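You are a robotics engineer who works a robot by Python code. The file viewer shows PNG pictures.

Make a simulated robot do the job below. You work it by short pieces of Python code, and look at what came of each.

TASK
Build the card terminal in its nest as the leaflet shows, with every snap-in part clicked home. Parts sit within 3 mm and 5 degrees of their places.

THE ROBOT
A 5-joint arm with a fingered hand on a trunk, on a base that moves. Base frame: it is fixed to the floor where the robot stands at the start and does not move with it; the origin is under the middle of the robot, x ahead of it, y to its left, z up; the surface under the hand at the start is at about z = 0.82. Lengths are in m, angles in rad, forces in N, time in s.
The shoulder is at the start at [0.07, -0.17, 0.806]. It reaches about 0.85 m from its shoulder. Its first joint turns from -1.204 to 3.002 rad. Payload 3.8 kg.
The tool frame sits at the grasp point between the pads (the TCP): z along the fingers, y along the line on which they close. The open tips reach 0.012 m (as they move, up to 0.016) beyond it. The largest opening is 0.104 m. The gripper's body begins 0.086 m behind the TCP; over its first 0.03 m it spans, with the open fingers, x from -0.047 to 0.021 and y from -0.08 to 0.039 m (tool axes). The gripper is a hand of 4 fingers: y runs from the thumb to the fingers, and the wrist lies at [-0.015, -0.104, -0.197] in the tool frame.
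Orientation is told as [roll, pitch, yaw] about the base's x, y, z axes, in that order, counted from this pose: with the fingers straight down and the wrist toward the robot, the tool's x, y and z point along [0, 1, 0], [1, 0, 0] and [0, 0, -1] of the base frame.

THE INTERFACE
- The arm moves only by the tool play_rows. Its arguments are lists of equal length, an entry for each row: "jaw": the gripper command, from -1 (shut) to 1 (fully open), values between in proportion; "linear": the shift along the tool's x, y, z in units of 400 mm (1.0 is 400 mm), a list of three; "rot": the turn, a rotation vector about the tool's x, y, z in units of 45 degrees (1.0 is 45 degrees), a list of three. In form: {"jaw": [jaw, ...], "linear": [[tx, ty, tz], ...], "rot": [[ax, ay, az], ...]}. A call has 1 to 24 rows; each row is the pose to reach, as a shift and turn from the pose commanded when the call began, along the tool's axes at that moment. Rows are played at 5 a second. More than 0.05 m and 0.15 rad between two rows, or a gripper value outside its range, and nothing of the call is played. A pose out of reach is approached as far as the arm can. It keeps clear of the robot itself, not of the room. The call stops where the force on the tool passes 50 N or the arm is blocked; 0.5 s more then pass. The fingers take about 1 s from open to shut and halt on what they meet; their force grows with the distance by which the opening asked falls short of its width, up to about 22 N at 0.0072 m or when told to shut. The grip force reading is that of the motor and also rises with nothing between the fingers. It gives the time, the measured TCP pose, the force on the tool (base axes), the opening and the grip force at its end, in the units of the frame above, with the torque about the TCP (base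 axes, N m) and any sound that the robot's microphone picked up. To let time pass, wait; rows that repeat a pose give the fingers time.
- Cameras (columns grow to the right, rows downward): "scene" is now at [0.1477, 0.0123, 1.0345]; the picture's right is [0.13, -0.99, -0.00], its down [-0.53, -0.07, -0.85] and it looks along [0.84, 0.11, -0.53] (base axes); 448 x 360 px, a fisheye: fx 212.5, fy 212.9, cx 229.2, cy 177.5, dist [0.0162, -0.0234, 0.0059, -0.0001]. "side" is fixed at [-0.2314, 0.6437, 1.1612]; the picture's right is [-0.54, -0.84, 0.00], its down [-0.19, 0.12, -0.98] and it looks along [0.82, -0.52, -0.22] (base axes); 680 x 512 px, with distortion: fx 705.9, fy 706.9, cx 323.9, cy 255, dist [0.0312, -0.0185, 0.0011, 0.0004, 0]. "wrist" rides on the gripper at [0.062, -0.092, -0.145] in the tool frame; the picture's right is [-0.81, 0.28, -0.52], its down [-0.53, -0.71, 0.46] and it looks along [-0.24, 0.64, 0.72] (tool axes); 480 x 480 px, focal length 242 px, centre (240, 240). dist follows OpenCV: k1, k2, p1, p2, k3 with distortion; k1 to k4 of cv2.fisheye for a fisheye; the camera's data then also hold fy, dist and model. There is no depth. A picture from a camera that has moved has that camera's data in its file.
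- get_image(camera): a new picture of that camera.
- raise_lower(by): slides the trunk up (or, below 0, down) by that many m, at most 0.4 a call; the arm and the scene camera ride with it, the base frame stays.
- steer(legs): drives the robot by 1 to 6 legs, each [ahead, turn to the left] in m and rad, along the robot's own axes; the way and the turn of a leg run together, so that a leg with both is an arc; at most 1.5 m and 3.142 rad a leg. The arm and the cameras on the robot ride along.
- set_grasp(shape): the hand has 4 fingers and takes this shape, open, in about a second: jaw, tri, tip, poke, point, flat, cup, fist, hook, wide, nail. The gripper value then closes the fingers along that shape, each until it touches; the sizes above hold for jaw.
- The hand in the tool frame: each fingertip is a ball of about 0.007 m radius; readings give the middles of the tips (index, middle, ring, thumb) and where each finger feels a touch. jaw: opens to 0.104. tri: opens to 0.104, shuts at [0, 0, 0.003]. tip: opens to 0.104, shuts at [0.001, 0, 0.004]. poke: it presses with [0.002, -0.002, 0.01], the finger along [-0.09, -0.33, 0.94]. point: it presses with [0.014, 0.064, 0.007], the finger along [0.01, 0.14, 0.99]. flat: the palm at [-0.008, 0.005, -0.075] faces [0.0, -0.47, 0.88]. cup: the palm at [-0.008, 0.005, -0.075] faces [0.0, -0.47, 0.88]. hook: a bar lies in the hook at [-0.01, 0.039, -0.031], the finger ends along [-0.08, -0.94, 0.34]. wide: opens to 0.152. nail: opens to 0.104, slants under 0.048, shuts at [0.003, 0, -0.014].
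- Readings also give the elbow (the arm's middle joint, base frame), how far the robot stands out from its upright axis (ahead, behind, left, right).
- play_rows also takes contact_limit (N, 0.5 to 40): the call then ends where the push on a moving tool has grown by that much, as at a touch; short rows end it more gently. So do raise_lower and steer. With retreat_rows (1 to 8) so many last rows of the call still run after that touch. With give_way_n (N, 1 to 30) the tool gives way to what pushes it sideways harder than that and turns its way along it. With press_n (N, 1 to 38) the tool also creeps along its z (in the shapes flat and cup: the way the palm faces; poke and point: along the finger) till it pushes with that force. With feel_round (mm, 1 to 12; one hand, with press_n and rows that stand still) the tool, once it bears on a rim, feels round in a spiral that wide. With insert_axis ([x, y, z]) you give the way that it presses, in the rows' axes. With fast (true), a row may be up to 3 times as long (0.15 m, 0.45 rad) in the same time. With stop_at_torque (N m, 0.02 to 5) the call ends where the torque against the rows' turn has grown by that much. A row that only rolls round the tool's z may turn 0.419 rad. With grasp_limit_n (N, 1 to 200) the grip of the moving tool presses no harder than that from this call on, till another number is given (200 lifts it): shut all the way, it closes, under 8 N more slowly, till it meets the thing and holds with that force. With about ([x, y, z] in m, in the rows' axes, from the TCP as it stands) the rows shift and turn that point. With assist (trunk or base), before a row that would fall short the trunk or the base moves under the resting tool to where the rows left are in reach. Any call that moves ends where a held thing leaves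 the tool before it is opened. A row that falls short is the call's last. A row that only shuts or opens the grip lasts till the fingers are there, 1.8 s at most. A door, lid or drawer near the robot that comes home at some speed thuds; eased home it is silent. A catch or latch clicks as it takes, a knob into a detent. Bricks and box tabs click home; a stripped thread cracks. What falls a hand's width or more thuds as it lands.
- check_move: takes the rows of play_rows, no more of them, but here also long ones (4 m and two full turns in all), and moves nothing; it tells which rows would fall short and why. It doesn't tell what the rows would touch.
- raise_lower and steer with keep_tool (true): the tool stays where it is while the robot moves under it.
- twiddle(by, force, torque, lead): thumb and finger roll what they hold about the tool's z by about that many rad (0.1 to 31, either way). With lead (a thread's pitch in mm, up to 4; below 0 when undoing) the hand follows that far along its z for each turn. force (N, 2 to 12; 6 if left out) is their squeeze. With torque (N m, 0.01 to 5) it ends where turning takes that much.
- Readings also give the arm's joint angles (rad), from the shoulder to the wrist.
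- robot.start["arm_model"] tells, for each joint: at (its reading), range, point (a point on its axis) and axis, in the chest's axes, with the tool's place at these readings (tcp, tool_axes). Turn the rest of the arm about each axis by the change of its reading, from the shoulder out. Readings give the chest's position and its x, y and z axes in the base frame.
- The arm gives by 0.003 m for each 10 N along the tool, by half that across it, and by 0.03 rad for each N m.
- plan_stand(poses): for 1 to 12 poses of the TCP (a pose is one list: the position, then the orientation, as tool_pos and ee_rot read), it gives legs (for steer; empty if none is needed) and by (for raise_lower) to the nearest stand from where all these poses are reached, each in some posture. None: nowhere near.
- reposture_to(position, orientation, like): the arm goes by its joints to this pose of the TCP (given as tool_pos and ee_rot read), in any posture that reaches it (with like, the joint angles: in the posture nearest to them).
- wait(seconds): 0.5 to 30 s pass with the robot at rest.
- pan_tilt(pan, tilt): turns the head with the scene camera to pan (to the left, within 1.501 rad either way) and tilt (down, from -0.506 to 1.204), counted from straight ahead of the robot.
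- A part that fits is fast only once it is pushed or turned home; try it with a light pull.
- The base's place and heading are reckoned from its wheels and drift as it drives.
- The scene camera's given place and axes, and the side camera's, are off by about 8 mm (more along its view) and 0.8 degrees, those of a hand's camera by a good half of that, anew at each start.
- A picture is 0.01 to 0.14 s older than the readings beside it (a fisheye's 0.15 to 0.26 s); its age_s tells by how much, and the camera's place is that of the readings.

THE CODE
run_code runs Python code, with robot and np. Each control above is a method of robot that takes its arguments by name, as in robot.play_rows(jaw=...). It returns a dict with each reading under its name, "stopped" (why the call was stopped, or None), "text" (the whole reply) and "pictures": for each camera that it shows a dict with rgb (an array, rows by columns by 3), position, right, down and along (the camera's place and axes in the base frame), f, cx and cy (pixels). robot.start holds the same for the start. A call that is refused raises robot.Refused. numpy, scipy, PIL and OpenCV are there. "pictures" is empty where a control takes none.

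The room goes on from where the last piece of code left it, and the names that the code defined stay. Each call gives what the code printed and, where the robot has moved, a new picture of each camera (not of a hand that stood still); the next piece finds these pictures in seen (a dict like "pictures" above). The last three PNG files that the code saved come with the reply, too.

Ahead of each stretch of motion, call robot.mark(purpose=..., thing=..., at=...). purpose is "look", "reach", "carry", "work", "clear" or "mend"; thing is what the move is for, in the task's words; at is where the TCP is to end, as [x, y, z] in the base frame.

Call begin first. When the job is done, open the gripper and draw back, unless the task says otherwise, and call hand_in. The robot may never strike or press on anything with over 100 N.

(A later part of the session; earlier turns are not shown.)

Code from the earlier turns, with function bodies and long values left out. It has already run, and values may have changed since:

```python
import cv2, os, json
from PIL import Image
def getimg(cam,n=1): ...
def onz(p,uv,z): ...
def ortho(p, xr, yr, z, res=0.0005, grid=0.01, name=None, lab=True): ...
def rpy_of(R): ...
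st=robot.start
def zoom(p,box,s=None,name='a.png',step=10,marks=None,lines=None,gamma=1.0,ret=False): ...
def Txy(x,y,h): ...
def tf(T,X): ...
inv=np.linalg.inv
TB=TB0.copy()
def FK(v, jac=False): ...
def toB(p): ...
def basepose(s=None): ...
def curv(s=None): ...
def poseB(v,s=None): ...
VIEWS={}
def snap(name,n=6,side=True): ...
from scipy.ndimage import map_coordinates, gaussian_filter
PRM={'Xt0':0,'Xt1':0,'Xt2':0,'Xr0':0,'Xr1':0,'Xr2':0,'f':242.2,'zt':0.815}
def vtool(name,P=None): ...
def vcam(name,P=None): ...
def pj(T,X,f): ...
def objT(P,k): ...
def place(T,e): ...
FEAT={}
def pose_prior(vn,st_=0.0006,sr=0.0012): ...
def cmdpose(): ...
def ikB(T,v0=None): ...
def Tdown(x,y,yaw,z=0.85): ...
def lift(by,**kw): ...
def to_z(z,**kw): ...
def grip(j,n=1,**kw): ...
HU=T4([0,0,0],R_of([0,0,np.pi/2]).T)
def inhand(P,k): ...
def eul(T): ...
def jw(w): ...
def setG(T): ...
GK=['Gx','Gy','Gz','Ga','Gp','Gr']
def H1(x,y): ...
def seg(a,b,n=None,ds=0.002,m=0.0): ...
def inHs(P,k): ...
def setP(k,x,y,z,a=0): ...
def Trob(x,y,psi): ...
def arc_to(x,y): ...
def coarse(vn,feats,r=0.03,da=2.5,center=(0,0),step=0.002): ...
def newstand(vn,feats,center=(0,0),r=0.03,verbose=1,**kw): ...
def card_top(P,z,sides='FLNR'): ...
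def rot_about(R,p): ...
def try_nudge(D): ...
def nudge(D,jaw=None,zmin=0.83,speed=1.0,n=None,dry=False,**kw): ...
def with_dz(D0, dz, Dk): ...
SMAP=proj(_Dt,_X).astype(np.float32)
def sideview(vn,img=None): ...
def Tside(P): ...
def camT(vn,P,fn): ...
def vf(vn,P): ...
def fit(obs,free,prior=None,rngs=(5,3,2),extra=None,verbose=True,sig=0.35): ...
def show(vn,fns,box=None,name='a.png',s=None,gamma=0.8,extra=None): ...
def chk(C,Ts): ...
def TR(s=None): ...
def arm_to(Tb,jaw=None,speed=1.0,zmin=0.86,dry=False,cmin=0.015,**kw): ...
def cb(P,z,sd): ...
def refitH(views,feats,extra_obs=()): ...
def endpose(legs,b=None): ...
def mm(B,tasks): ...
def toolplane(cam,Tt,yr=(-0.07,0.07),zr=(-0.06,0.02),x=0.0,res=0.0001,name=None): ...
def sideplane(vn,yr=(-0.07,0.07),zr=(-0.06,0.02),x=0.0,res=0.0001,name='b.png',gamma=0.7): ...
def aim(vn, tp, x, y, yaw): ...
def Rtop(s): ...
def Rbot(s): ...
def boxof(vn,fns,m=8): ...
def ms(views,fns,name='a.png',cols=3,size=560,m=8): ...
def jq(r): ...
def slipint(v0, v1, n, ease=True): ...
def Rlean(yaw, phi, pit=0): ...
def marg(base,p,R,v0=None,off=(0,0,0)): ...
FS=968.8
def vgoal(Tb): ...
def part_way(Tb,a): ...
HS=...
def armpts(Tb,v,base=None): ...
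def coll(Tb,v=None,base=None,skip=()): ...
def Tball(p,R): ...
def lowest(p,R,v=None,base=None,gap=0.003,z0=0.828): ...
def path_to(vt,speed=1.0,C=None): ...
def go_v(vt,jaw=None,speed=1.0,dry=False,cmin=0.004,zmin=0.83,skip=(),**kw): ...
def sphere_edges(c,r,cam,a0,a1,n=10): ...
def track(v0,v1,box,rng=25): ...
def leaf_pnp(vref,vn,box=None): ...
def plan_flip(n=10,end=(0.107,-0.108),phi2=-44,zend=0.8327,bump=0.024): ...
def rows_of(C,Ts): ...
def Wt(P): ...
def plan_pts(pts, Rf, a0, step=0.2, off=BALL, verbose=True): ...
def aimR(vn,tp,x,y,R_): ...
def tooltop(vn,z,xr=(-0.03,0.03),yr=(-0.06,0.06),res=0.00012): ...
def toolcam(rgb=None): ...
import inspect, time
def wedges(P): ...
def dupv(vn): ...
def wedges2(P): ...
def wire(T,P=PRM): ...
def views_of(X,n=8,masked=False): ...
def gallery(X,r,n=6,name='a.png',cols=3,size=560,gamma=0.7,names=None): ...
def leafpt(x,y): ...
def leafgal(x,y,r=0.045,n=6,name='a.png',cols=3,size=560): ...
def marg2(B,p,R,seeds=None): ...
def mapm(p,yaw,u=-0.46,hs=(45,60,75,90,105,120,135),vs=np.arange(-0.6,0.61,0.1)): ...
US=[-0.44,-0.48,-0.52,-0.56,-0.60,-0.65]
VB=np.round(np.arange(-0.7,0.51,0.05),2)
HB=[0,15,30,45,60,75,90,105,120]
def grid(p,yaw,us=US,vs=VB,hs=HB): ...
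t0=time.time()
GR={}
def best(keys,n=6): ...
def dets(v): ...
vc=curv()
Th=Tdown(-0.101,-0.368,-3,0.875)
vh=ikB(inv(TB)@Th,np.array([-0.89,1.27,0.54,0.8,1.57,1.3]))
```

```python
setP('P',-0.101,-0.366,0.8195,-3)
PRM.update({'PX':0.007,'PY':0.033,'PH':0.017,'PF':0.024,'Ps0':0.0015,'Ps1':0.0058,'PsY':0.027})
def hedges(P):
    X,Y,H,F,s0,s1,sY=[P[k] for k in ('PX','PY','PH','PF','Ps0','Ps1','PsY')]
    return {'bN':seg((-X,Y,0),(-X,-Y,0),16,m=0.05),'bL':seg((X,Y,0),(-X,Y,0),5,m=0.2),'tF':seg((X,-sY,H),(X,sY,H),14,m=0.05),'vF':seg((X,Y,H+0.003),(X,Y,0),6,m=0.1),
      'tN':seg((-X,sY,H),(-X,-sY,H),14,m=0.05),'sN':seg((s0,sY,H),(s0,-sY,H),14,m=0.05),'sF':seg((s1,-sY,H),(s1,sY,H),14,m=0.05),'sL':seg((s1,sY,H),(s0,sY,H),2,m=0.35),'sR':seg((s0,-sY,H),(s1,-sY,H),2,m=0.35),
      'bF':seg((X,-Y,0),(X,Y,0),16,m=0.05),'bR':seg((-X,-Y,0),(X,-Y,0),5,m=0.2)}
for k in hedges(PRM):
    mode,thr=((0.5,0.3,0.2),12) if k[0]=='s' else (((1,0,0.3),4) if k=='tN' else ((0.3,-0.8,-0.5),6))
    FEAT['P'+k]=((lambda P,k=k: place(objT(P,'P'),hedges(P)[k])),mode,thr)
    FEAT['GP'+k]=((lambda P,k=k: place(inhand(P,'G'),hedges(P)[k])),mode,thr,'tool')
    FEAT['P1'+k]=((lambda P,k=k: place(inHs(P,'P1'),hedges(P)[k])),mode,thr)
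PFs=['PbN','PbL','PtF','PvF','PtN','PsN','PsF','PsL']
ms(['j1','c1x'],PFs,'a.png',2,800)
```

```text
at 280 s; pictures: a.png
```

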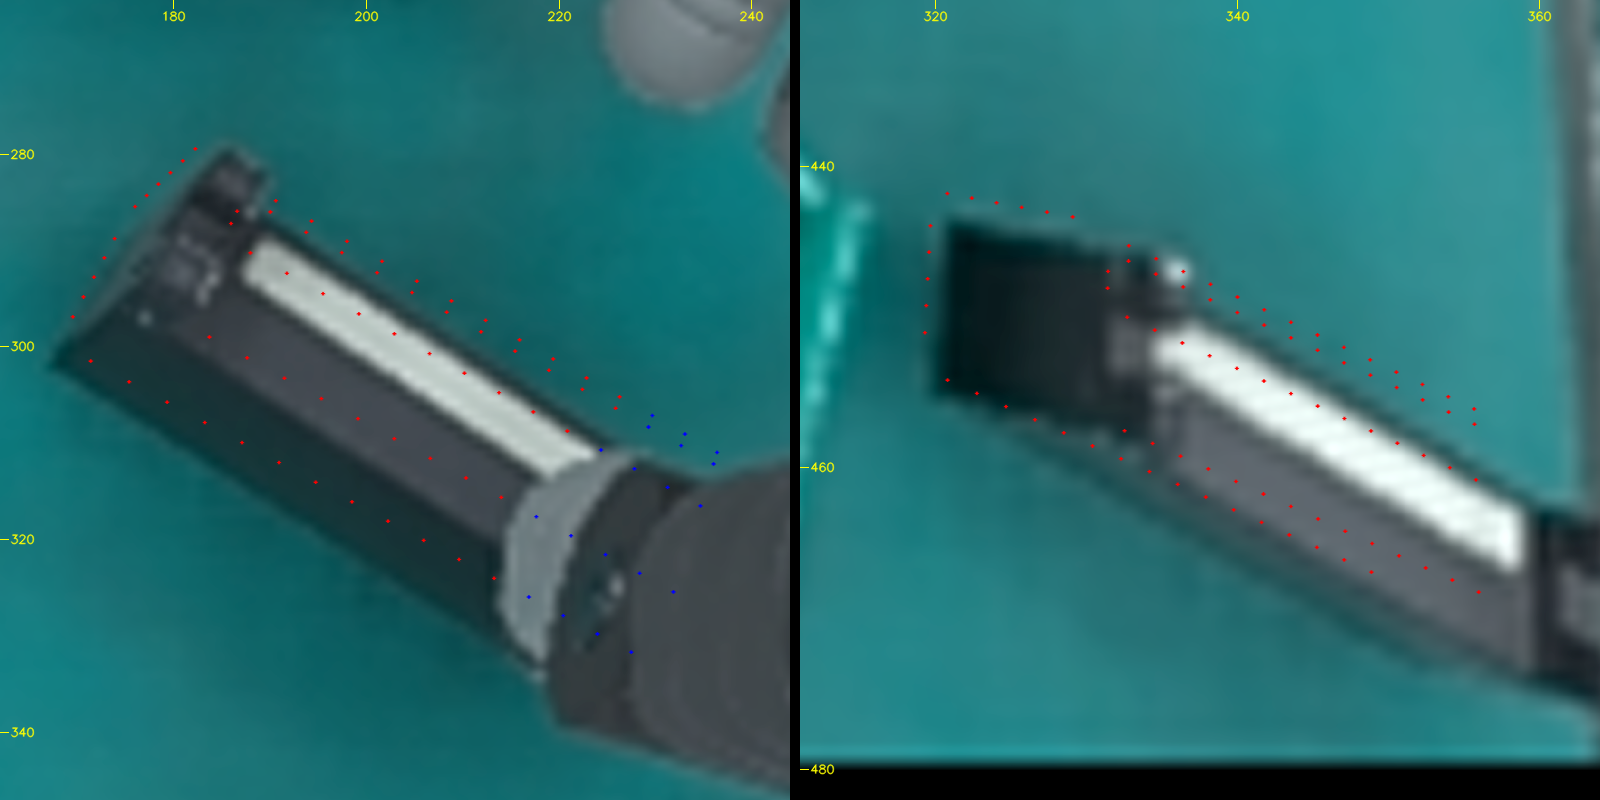

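```python
PRM['Px']-=0.0022; PRM['Py']-=0.001; PRM['Pa']=np.radians(-4)
pri=pose_prior('c1x',0.002,0.003); pri['c1x.t2']=(PRM['c1x.t2'],0.0007)
PRM['PsY']=0.0265
fit([('j1',f) for f in ['PbN','PbL','PvF','PsN','PsF']]+[('c1x',f) for f in ['PbL','PvF','PsN','PsF']],['Px','Py','Pa']+list(pri),pri,rngs=(3,2))
obs=[('j1',f) for f in PFs]+[('c1x',f) for f in PFs+['PsR']]
fit(obs,['Px','Py','Pa','PX','PY','PH','Ps0','Ps1','PsY']+list(pri),pri,rngs=(3,2,1.5))
ms(['j1','c1x'],PFs+['PsR'],'a.png',2,800,m=14)
```

```text
j1:PbN 13/16 0.37 | j1:PbL 4/5 0.94 | j1:PvF 6/6 0.32 | j1:PsN 9/14 0.10 | j1:PsF 9/14 0.25 | c1x:PbL 5/5 0.06 | c1x:PvF 6/6 0.07 | c1x:PsN 14/14 0.15 | c1x:PsF 14/14 0.51
Px=-105.22(0.12)  Py=-366.76(0.23)  Pa=-6.78(0.36)
j1:PbN 14/16 0.22 | j1:PbL 4/5 0.62 | j1:PtF 10/14 0.15 | j1:PvF 6/6 0.38 | j1:PtN 9/14 0.26 | j1:PsN 9/14 0.07 | j1:PsF 9/14 0.08 | j1:PsL 2/2 0.05 | c1x:PbN 16/16 0.49 | c1x:PbL 5/5 0.11 | c1x:PtF 14/14 0.47 | c1x:PvF 6/6 0.49 | c1x:PtN 14/14 0.28 | c1x:PsN 14/14 0.10 | c1x:PsF 14/14 0.24 | c1x:PsL 2/2 0.18 | c1x:PsR 2/2 0.05
Px=-105.35(0.17)  Py=-366.02(0.65)  Pa=-6.72(0.29)  PX=7.15(0.11)  PY=32.54(0.64)  PH=20.06(0.44)  Ps0=0.33(0.17)  Ps1=4.69(0.18)  PsY=25.03(0.57)
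at 280 s; pictures: a.png
```

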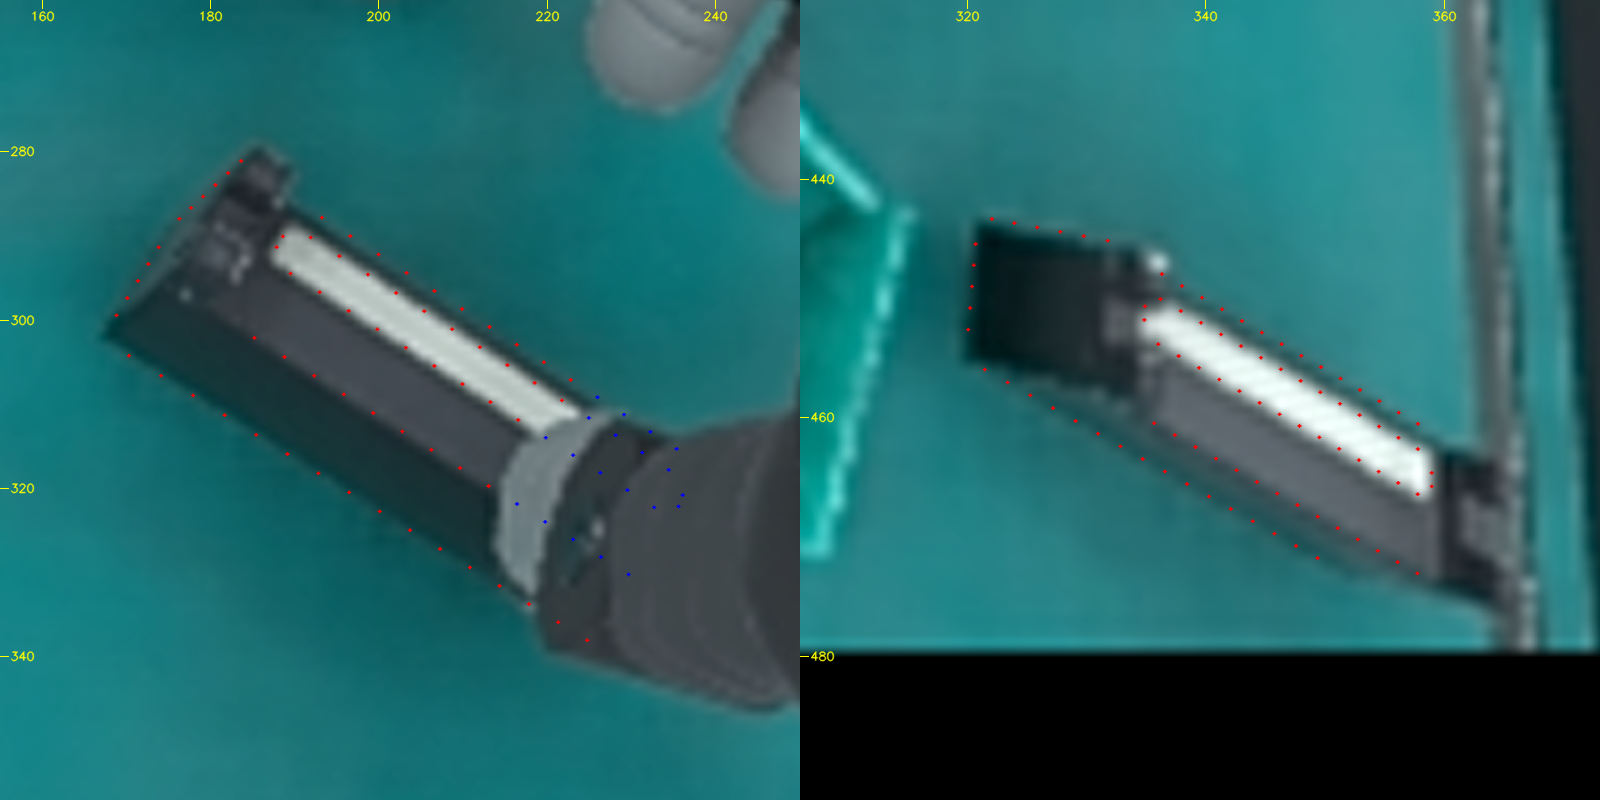

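```python
PRM['PY']=0.0328
D=aim('j1',[0,0,0.003],PRM['Px'],PRM['Py']-0.0003,np.degrees(PRM['Pa']))
dz=nudge(D,dry=True); assert dz>-0.015
nudge(D,n=2)
to_z(0.8395,contact_limit=4)
snap('j2'); sideview('j2')
fit([('j2',f) for f in PFs],['Px','Py','Pa'],rngs=(3,2,1.5))
print('head in tool',eul(inv(vtool('j2')@HU)@objT(PRM,'P')))
show('j2',PFs,(170,220,300,350),'a.png')
```

```text
nudge mm [ -3.91   1.9  -16.33] chest off -0.4
Traceback (most recent call last):
  File "code186", line 4, in <module>
    dz=nudge(D,dry=True); assert dz>-0.015
                                 ^^^^^^^^^
AssertionError
at 280 s; pictures: scene, wrist, side
```

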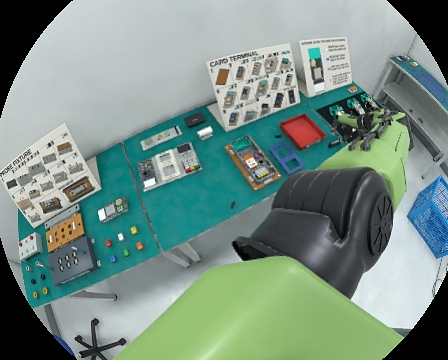

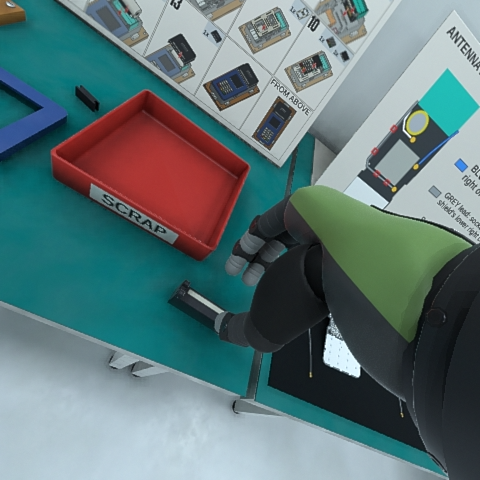

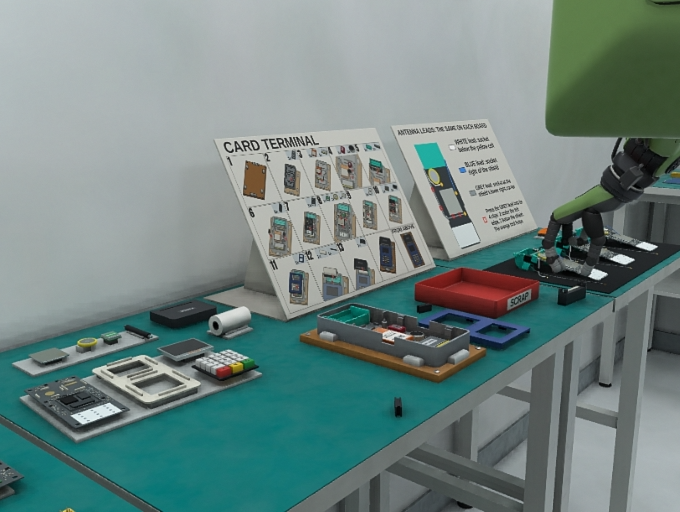

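```python
ortho(vcam('j1'),(-0.13,-0.03),(-0.41,-0.31),0.8195+0.027,0.00012,0.01,'a.png')
print(HS.round(3))
```

```text
[[ 0.     0.03  -0.009  0.008]
 [ 0.     0.043 -0.03   0.009]
 [ 0.003  0.035 -0.055  0.009]
 [ 0.005  0.025 -0.08   0.012]
 [-0.012  0.028 -0.032  0.009]
 [-0.01   0.002 -0.033  0.008]
 [-0.028  0.024 -0.04   0.009]
 [-0.026 -0.003 -0.042  0.008]
 [-0.031  0.024 -0.062  0.009]
 [-0.034  0.022 -0.085  0.013]
 [ 0.    -0.027 -0.015  0.01 ]
 [ 0.002 -0.032 -0.032  0.01 ]
 [ 0.003 -0.036 -0.05   0.013]
 [ 0.004 -0.032 -0.085  0.018]
 [-0.03  -0.005 -0.105  0.018]
 [ 0.003  0.    -0.105  0.018]
 [-0.025 -0.035 -0.125  0.024]
 [-0.002 -0.04  -0.125  0.024]
 [-0.015 -0.065 -0.148  0.04 ]
 [-0.015 -0.104 -0.197  0.055]
 [ 0.066 -0.097 -0.155  0.027]]
at 280 s; pictures: a.png
```

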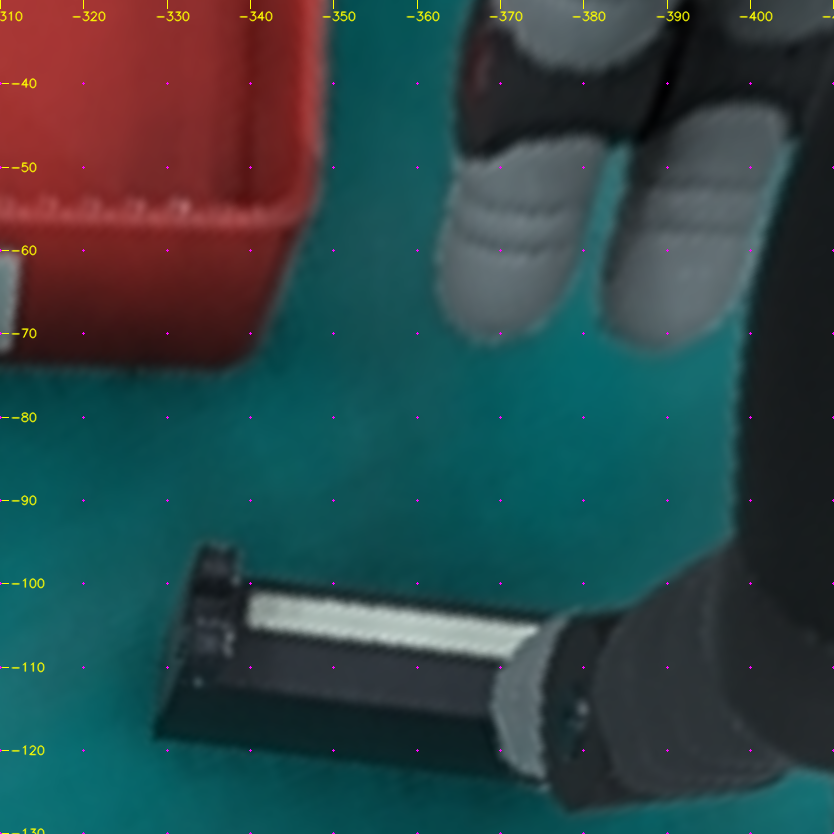

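```python
nudge(D,n=2,jaw=jw(0.026))
to_z(0.8395,contact_limit=4)
snap('j2'); sideview('j2')
fit([('j2',f) for f in PFs],['Px','Py','Pa'],rngs=(3,2,1.5))
print('head in tool',eul(inv(vtool('j2')@HU)@objT(PRM,'P')))
show('j2',PFs,(170,220,300,350),'a.png')
```

```text
nudge mm [ -3.91   1.9  -16.33] chest off -0.4
t 280.7 stop None | tcp [-105.7 -366.8  858.9] rpy [ 0.06 -0.17 -6.81] | F [-0.6, 0.3, 0.2] M [-0.02, 0.0, 0.02] | w 0.0239 gf 0.1 | base [-469.2  315.7] 18.62 chest 1.3011
   >> joints allow a turn about the tool's z of: [0.0, 0.0]
t 282.4 stop None | tcp [-105.7 -367.2  843.3] rpy [ 0.06 -0.17 -6.69] | F [2.1, 0.2, -0.5] M [0.02, 0.02, -0.02] | w 0.0249 gf 0.0 | base [-469.1  315.7] 18.62 chest 1.2814
j2:PbN 8/16 0.11 | j2:PbL 4/5 0.66 | j2:PtF 2/14 0.10 | j2:PvF 5/6 0.74 | j2:PtN 7/14 0.43 | j2:PsN 8/14 0.10 | j2:PsF 9/14 0.14 | j2:PsL 2/2 0.01
Px=-104.67(0.15)  Py=-367.34(0.20)  Pa=-6.61(0.57)
head in tool [  0.09   1.   -23.79] mm [-0.06  0.17 90.08] deg
at 282 s; pictures: scene, wrist, side, a.png
```

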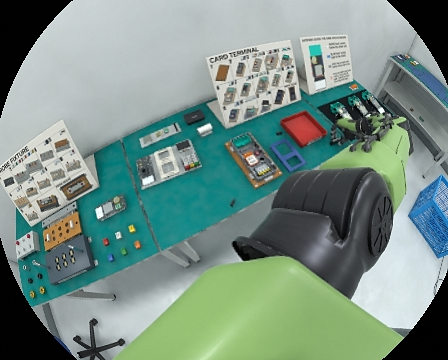

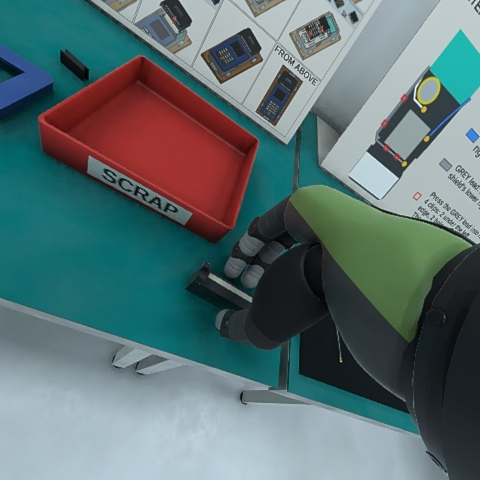

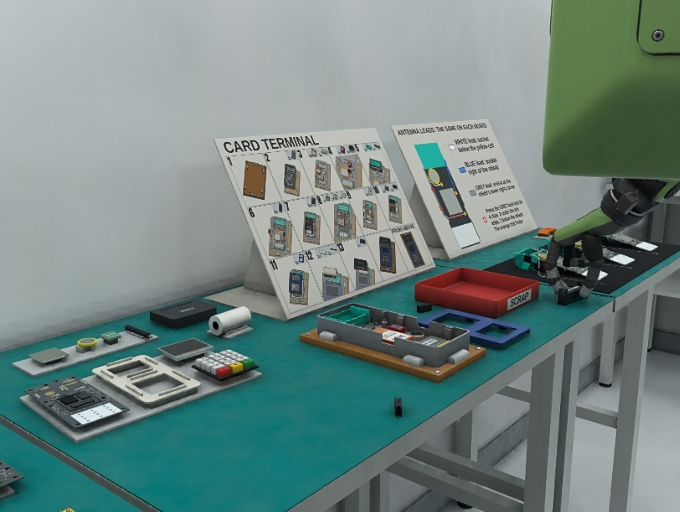

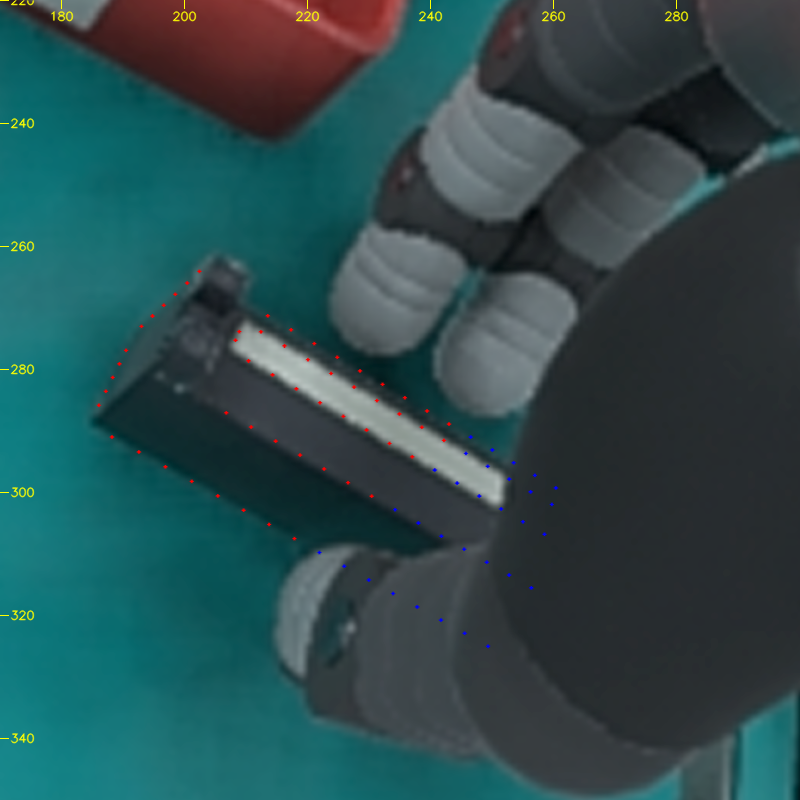

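```python
print('cmd',eul(TB@cmdpose())); print('FK',eul(TB@poseB(curv())))
# relative pose of j2 against j1 from the tray and leaflet
from scipy.optimize import least_squares
fit([('j1',f) for f in PFs],['Px','Py','Pa'],rngs=(3,2,1.5))
pri=pose_prior('j2',0.004,0.0015)
FEAT['PsR']=FEAT['PsR']; 
def trayedges(P):
    T=objT(P,'Y'); L,W,H=P['YL'],P['YW'],P['YH']
    return T,L,W,H
zoom(VIEWS['j2']['side'],(540,255,610,315),16,'a.png',gamma=0.6)
o=VIEWS['j2']['side']
```

```text
cmd [-106.31 -365.85  841.68] mm [179.88  -0.23  83.26] deg
FK [-105.86 -367.39  841.96] mm [179.85  -0.07  83.33] deg
j1:PbN 14/16 0.22 | j1:PbL 4/5 0.59 | j1:PtF 10/14 0.15 | j1:PvF 6/6 0.46 | j1:PtN 9/14 0.26 | j1:PsN 9/14 0.05 | j1:PsF 9/14 0.08 | j1:PsL 2/2 0.21
Px=-105.38(0.09)  Py=-366.15(0.20)  Pa=-6.82(0.40)
at 282 s; pictures: scene, wrist, side, a.png
```

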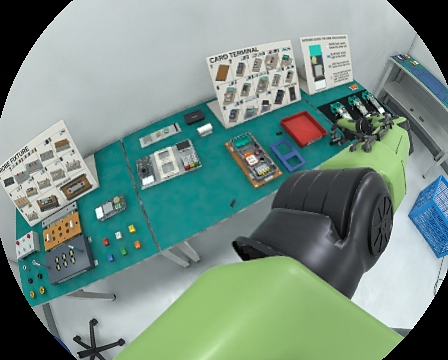

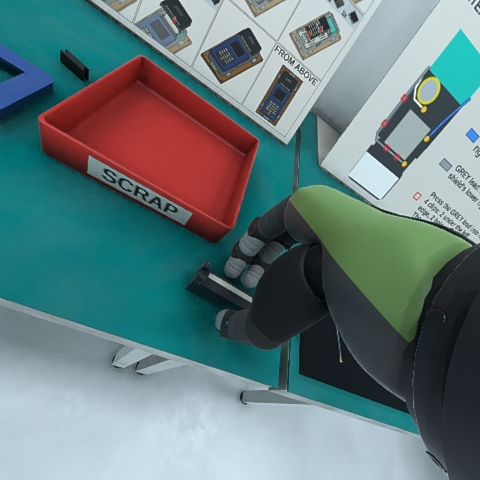

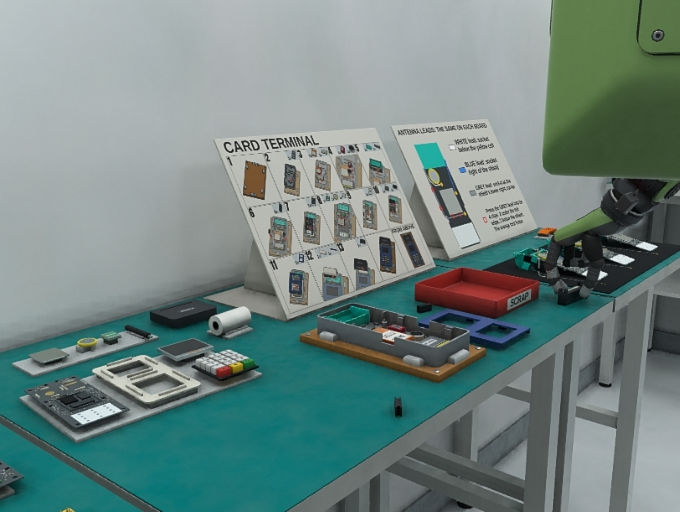

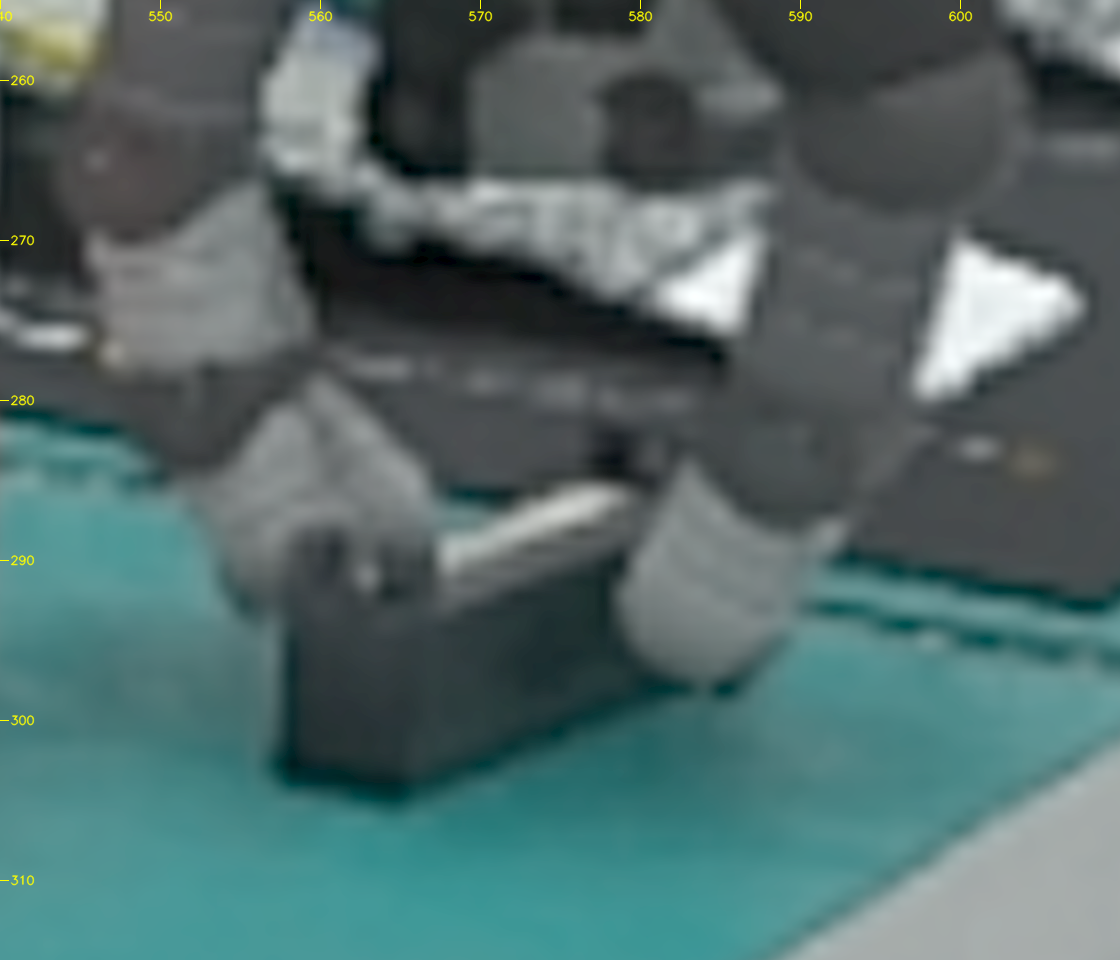

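```python
print(SMAP.shape, SMAP[0,0], SMAP[-1,-1])
def sideraw(X):
    # bench points -> raw side picture, through the fitted side camera
    T=Tside(PRM); q=tf(inv(T),X); xy=q[:,:2]/q[:,2:]
    u=pj(T,X,FS); 
    # local affine extension of the remap table
    J=np.array([[ (SMAP[240,400,0]-SMAP[240,80,0])/320,(SMAP[400,240,0]-SMAP[80,240,0])/320],[(SMAP[240,400,1]-SMAP[240,80,1])/320,(SMAP[400,240,1]-SMAP[80,240,1])/320]])
    uc=np.clip(u,0,479); base=np.stack([map_coordinates(SMAP[...,c],[uc[:,1],uc[:,0]],order=1) for c in (0,1)],-1)
    return base+(u-uc)@J.T
def boxwire(T,X,Y,z0,z1,c=(0,0)):
    r=lambda z:[(c[0]+X,c[1]+Y,z),(c[0]-X,c[1]+Y,z),(c[0]-X,c[1]-Y,z),(c[0]+X,c[1]-Y,z),(c[0]+X,c[1]+Y,z)]
    return [tf(T,np.array(l,float)) for l in [r(z0),r(z1)]+[[a,b] for a,b in zip(r(z0)[:4],r(z1)[:4])]]
def ballwire(c,r=0.007):
    T=Tside(PRM); t=np.linspace(0,2*np.pi,24); return c+r*(np.outer(np.cos(t),T[:3,0])+np.outer(np.sin(t),T[:3,1]))
W=[sideraw(l) for l in boxwire(objT(PRM,'P'),PRM['PX'],PRM['PY'],0,PRM['PH'])]
Tt=vtool('j2'); Bs=[sideraw(ballwire(tf(Tt,f))) for f in np.array(st['fingertips'])[[0,1,3]]]
sh=np.array([565.6,304.7])-W[0][1]; print(sh)
zoom(VIEWS['j2']['side'],(540,265,610,315),20,'a.png',gamma=0.6,lines=[w+sh for w in W]+[(b+sh,(0,255,0)) for b in Bs])
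```

```text
(480, 480, 2) [225.7279 147.3883] [573.0599 516.7718]
[-0.8302 -1.2418]
at 282 s; pictures: a.png
```

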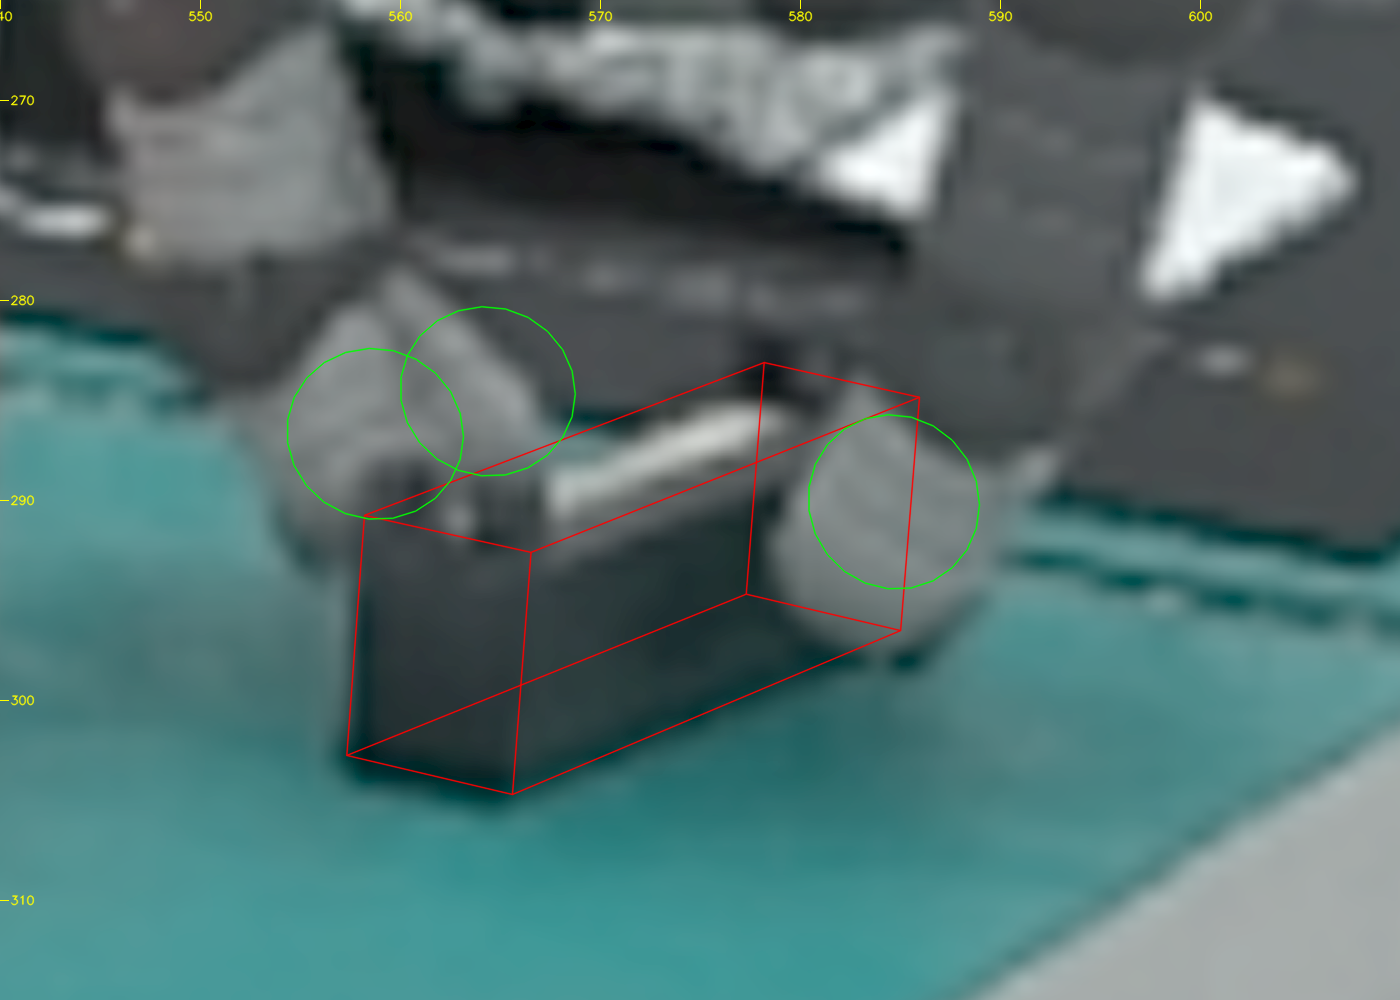

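```python
lift(-0.002)
grip(-1,grasp_limit_n=6)
snap('j3'); sideview('j3')
Tg0=inv(vtool('j3')@HU)@objT(PRM,'P'); setG(Tg0); print(eul(Tg0))
GPF=['G'+f for f in PFs]
g0={k:(PRM[k],0.003 if k[1] in 'xyz' else 0.1) for k in GK}; g0['Gz']=(PRM['Gz'],0.0015)
fit([('j3',f) for f in GPF],GK,g0,rngs=(3,2,1.5))
show('j3',GPF,(170,220,300,350),'a.png')
```

```text
t 283.0 stop None | tcp [-105.1 -366.8  839.2] rpy [ 0.17 -0.23 -6.46] | F [-0.1, 0.1, -0.8] M [0.03, -0.02, -0.02] | w 0.0249 gf 0.1 | base [-469.2  315.6] 18.63 chest 1.2782
t 284.1 stop None | tcp [-105.3 -366.6  839.2] rpy [ 0.17 -0.23 -6.46] | F [-1.6, -0.2, 1.0] M [-0.01, -0.02, 0.0] | w 0.0084 gf 6.4 | base [-469.3  315.6] 18.65 chest 1.2784
   >> mean force: [0.24, -0.09, -0.03]
   >> touch: [[0.0088, 0.0062, 0.0037], [-0.0087, 0.0066, 0.0042], -, [0.0001, -0.0077, 0.003]]
   >> joints allow a turn about the tool's z of: [0.0, 0.0]
   tips [[0.0088, 0.0123, 0.0033], [-0.0078, 0.0104, 0.0043], [-0.0248, -0.0063, -0.0559], [0.0002, -0.014, 0.0032]]
[ -0.44  -0.17 -19.69] mm [-0.17  0.23 89.64] deg
j3:GPbN 7/16 0.09 | j3:GPbL 4/5 0.58 | j3:GPtF 1/14 0.21 | j3:GPvF 6/6 0.50 | j3:GPtN 5/14 0.17 | j3:GPsN 7/14 0.18 | j3:GPsF 2/14 0.17 | j3:GPsL 2/2 0.42
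Gx=-0.10(0.37)  Gy=-1.19(0.69)  Gz=-19.80(1.30)  Ga=91.74(1.06)  Gp=0.43(0.80)  Gr=0.29(1.24)
at 284 s; pictures: scene, wrist, side, a.png
```

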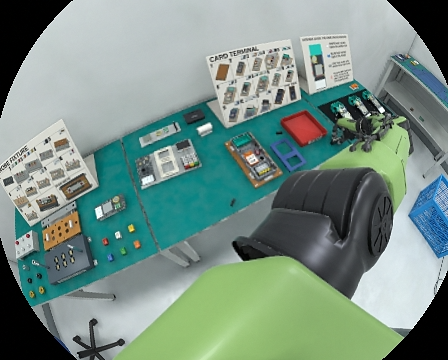

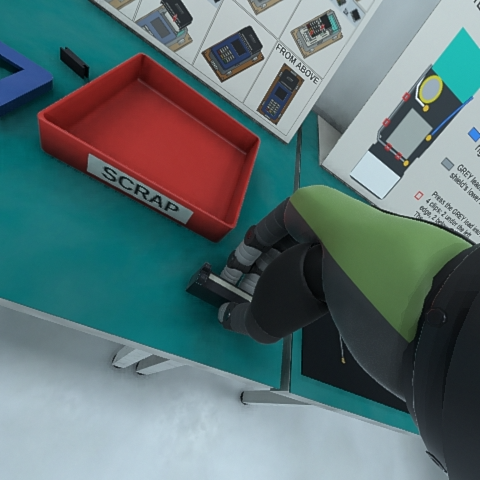

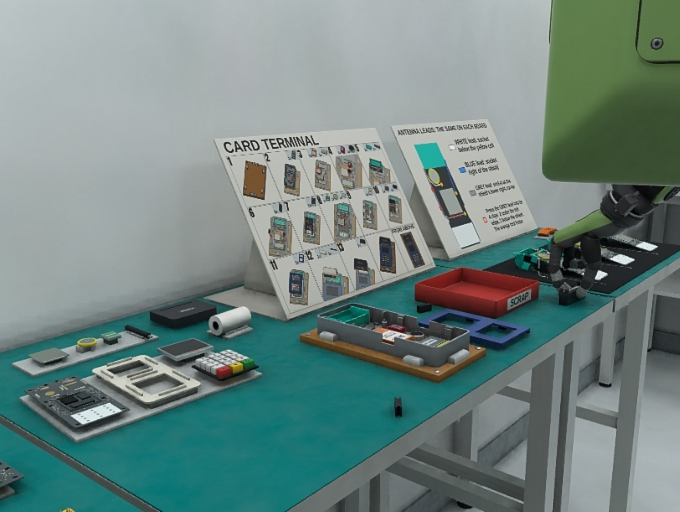

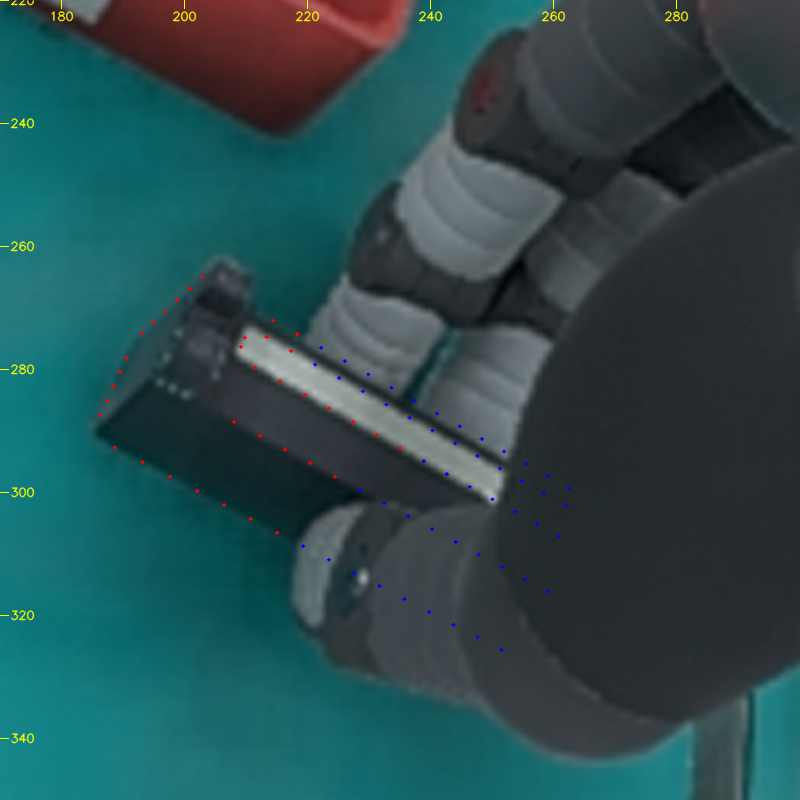

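```python
pk=H1(0.0493,0)
res=[]
for h in (70,75,80,85,90):
    for u in (-0.44,-0.46,-0.48):
        for v in np.arange(-0.48,-0.2,0.02):
            m,vv=marg((u,v,h),[pk[0],pk[1],0.858],Rlean(178,0))
            if m>0.12: res.append((round(m,2),u,round(v,2),h,vv.round(2)))
res.sort(key=lambda a:-a[0])
for r_ in res[:14]: print(r_, round(dets(r_[4]),3), round(np.abs(inv(FK(r_[4],True)[2])[:5,:2]).max(),1))
sc=getimg('scene',2); c=dict(sc)
for uv in [(30,237),(105,188),(0,168),(68,122)]:
    print(uv,tf(TB,onz(sc,np.array([uv],float),0.82)).round(3))
Image.fromarray(cv2.resize(sc['rgb'],None,fx=3,fy=3,interpolation=cv2.INTER_CUBIC)).save('a.png')
```

```text
(np.float64(0.35), -0.44, np.float64(-0.4), 85, array([-1.01,  2.21,  1.15,  1.27,  0.78,  1.14])) 0.054 4.5
(np.float64(0.32), -0.46, np.float64(-0.4), 85, array([-1.02,  2.21,  1.05,  1.36,  0.77,  1.12])) 0.048 5.1
(np.float64(0.31), -0.46, np.float64(-0.36), 80, array([-1.03,  2.25,  1.17,  1.28,  0.73,  1.14])) 0.053 4.6
(np.float64(0.31), -0.44, np.float64(-0.44), 90, array([-1.01,  2.17,  1.02,  1.37,  0.83,  1.12])) 0.049 5.1
(np.float64(0.3), -0.44, np.float64(-0.36), 80, array([-1.02,  2.26,  1.26,  1.2 ,  0.74,  1.15])) 0.056 4.3
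(np.float64(0.3), -0.48, np.float64(-0.36), 80, array([-1.03,  2.25,  1.07,  1.37,  0.72,  1.12])) 0.046 5.3
(np.float64(0.27), -0.44, np.float64(-0.42), 90, array([-1.06,  2.13,  1.07,  1.28,  0.77,  1.16])) 0.063 4.7
(np.float64(0.26), -0.46, np.float64(-0.32), 75, array([-1.03,  2.3 ,  1.26,  1.21,  0.69,  1.15])) 0.053 4.6
(np.float64(0.26), -0.48, np.float64(-0.32), 75, array([-1.04,  2.3 ,  1.17,  1.3 ,  0.68,  1.14])) 0.049 5.0
(np.float64(0.26), -0.46, np.float64(-0.42), 90, array([-1.06,  2.12,  0.98,  1.38,  0.76,  1.14])) 0.056 5.2
(np.float64(0.25), -0.44, np.float64(-0.32), 75, array([-1.02,  2.31,  1.35,  1.14,  0.7 ,  1.16])) 0.055 4.3
(np.float64(0.25), -0.44, np.float64(-0.38), 80, array([-0.95,  2.3 ,  1.21,  1.28,  0.8 ,  1.11])) 0.041 5.9
(np.float64(0.25), -0.44, np.float64(-0.38), 85, array([-1.06,  2.18,  1.19,  1.2 ,  0.73,  1.17])) 0.066 4.2
(np.float64(0.24), -0.44, np.float64(-0.34), 80, array([-1.07,  2.22,  1.29,  1.13,  0.68,  1.18])) 0.067 3.9
(30, 237) [[0.133 0.994 0.82 ]]
(105, 188) [[0.157 0.544 0.82 ]]
(0, 168) [[0.756 1.343 0.82 ]]
(68, 122) [[0.714 0.706 0.82 ]]
at 284 s; pictures: a.png
```

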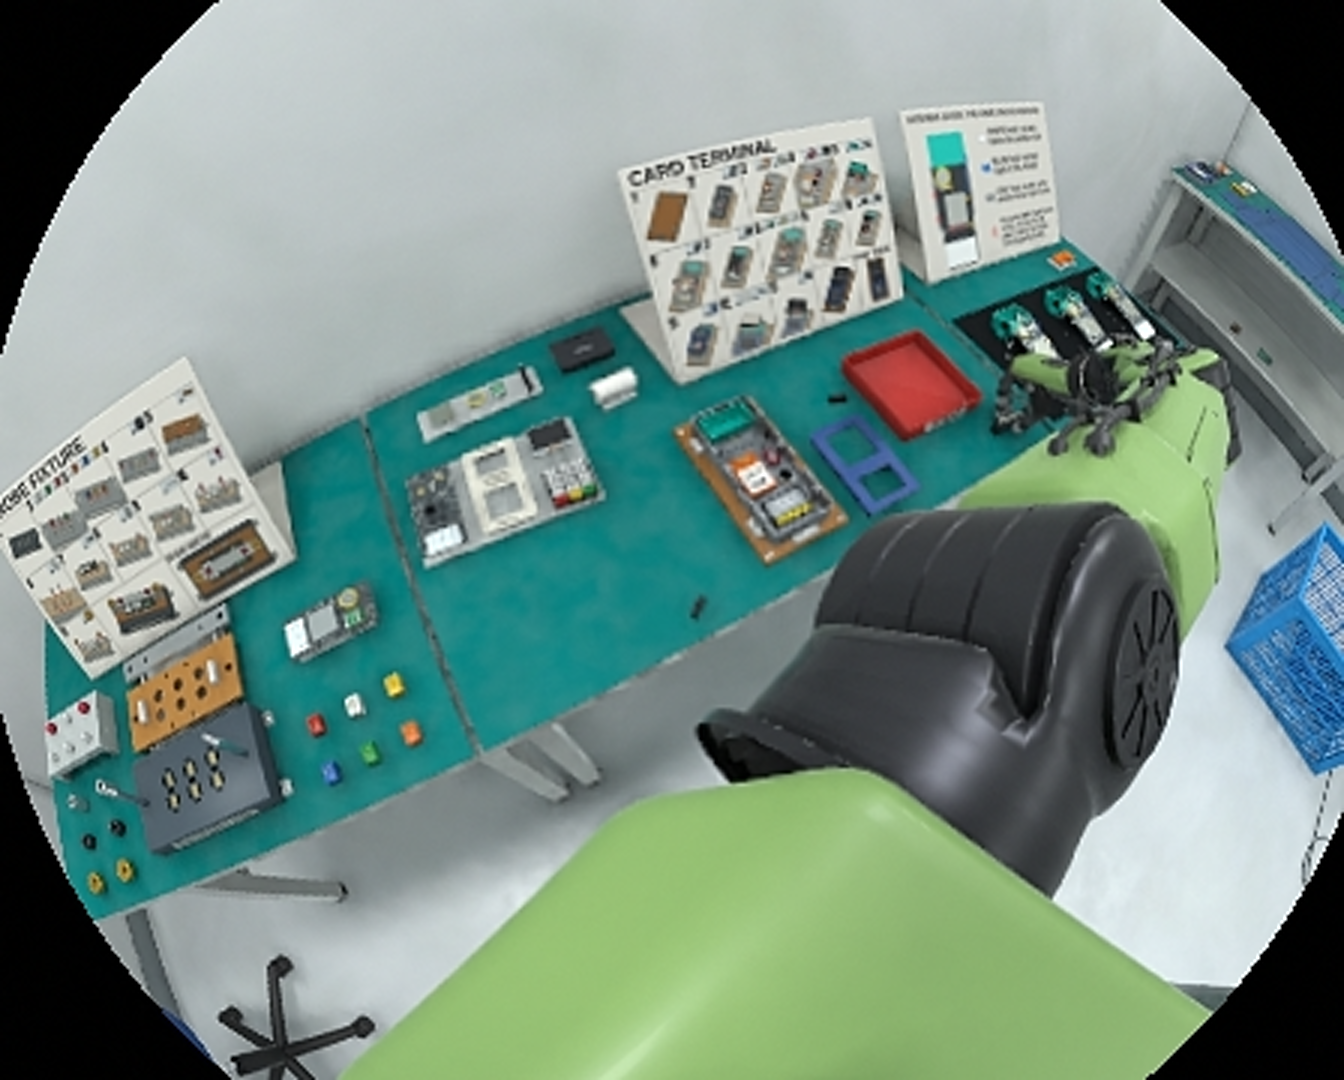

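```python
B5=(-0.45,-0.39,84)
m,v5=marg(B5,[pk[0],pk[1],0.858],Rlean(178,0)); print(m,v5.round(3))
A=Txy(B5[0],B5[1],np.radians(B5[2])); print('S,E,W',[tf(A,q).round(3) for q in FK(v5)[2]], coll(Tdown(pk[0],pk[1],178,0.858),v5,B5,skip=('housing','nest')))
vc=curv(); vc[5]+=0.05
for a in np.linspace(0,1,11):
    v=vc+(v5-vc)*a; v[5]=vc[5]; T_=TB@poseB(v); print(round(a,1),(T_[:3,3]*1000).round(),np.degrees(rpy_of(T_[:3,:3])).round(),round(dets(v),4),coll(T_,v,skip=('head',)))
from scipy.optimize import fsolve
def legs3(tgt,l1):
    f=lambda x: np.array(endpose([[l1,x[0]],[x[1],x[2]]]))-np.array(tgt)
    x=fsolve(lambda x:f(x)*[1,1,0.01],[1.4,-0.6,-0.3]); return [[l1,x[0]],[x[1],x[2]]]
def simdrive(legs,v,n=5):
    b=basepose(); Tr=inv(TR())@poseB(v)
    for a,t in legs:
        for s in np.linspace(0,1,n+1)[1:]:
            e=endpose([[a*s,t*s]],b); A=Txy(e[0],e[1],np.radians(e[2])); T_=A@Tr
            cs=tf(A,np.array([[0.3,-0.309,0],[-0.272,-0.309,0],[0.3,0.309,0]]))
            print(np.round(e,3),'hand',T_[:3,3].round(3),coll(T_,v,e,skip=('head',)),'corners',cs[:,:2].round(2).tolist())
        e=endpose([[a,t]],b); b=np.array([e[0],e[1],np.radians(e[2])])
v=v5.copy(); v[5]=vc[5]
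lg=legs3(B5,-0.08); print(lg); simdrive(lg,v)
print(tf(TB,onz(sc,np.array([[95,350.]]),0.05)))
```

```text
0.33117699960947133 [-1.024  2.215  1.131  1.29   0.762  1.137]
S,E,W [array([-0.274, -0.338,  1.137]), array([ 0.016, -0.178,  1.217]), array([0.154, 0.011, 1.055])] (0.0385, 'mat', 0)
0.0 [-105. -367.  890.] [ 0. -0. -7.] 0.0737 (0.0454, 'tray', 0)
0.1 [ -56. -341.  916.] [-1. -1.  5.] 0.0774 (0.0694, 'tray', 0)
0.2 [ -14. -310.  940.] [-3. -1. 18.] 0.0799 (0.0934, 'tray', 0)
0.3 [  23. -274.  961.] [-4. -0. 30.] 0.081 (0.115, 'tray', 0)
0.4 [  53. -234.  981.] [-5.  0. 42.] 0.0807 (0.134, 'tray', 0)
0.5 [  76. -192.  998.] [-5.  1. 54.] 0.079 (0.1538, 'tray', 0)
0.6 [  92. -148. 1012.] [-5.  2. 66.] 0.076 (0.1552, 'leaflet', 6)
0.7 [ 102. -103. 1024.] [-4.  2. 78.] 0.0718 (0.1554, 'leaflet', 6)
0.8 [ 105.  -59. 1034.] [-3.  2. 90.] 0.0666 (0.161, 'leaflet', 6)
0.9 [ 102.  -16. 1043.] [ -2.   1. 101.] 0.0605 (0.1711, 'leaflet', 7)
1.0 [  93.   24. 1050.] [  0.  -0. 113.] 0.0537 (0.1787, 'leaflet', 10)
[[-0.08, np.float64(1.5158711313043378)], [np.float64(-0.6474889182414381), np.float64(-0.37528913084317966)]]
[-0.483  0.308 36.02 ] hand [0.14  0.198 1.05 ] (0.1115, 'wall', 19) corners [[-0.06, 0.23], [-0.52, -0.1], [-0.42, 0.73]]
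[-0.495  0.297 53.391] hand [0.133 0.378 1.05 ] (0.101, 'wall', 19) corners [[-0.07, 0.35], [-0.41, -0.11], [-0.56, 0.72]]
[-0.502  0.283 70.761] hand [0.073 0.548 1.05 ] (0.1528, 'wall', 19) corners [[-0.11, 0.46], [-0.3, -0.08], [-0.7, 0.67]]
[-0.505  0.267 88.132] hand [-0.035  0.692  1.05 ] (0.23, 'mat', 0) corners [[-0.19, 0.56], [-0.21, -0.01], [-0.8, 0.58]]
[ -0.503   0.251 105.502] hand [-0.182  0.797  1.05 ] (0.2346, 'mat', 10) corners [[-0.29, 0.62], [-0.13, 0.07], [-0.88, 0.46]]
[ -0.473   0.126 101.202] hand [-0.112  0.645  1.05 ] (0.23, 'mat', 0) corners [[-0.23, 0.48], [-0.12, -0.08], [-0.83, 0.36]]
[-0.453 -0.002 96.901] hand [-0.053  0.489  1.05 ] (0.23, 'mat', 0) corners [[-0.18, 0.33], [-0.11, -0.24], [-0.8, 0.26]]
[-0.442 -0.131 92.601] hand [-0.007  0.329  1.05 ] (0.2117, 'rack', 10) corners [[-0.15, 0.18], [-0.12, -0.39], [-0.76, 0.15]]
[-0.441 -0.261 88.3  ] hand [0.027 0.165 1.05 ] (0.1993, 'wall', 19) corners [[-0.12, 0.03], [-0.14, -0.54], [-0.74, 0.05]]
[-0.45 -0.39 84.  ] hand [ 0.049 -0.     1.05 ] (0.1763, 'wall', 19) corners [[-0.11, -0.12], [-0.17, -0.69], [-0.73, -0.06]]
[[-0.3993  1.4204  0.0504]]
at 284 s; pictures: none, as the robot has not moved
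```

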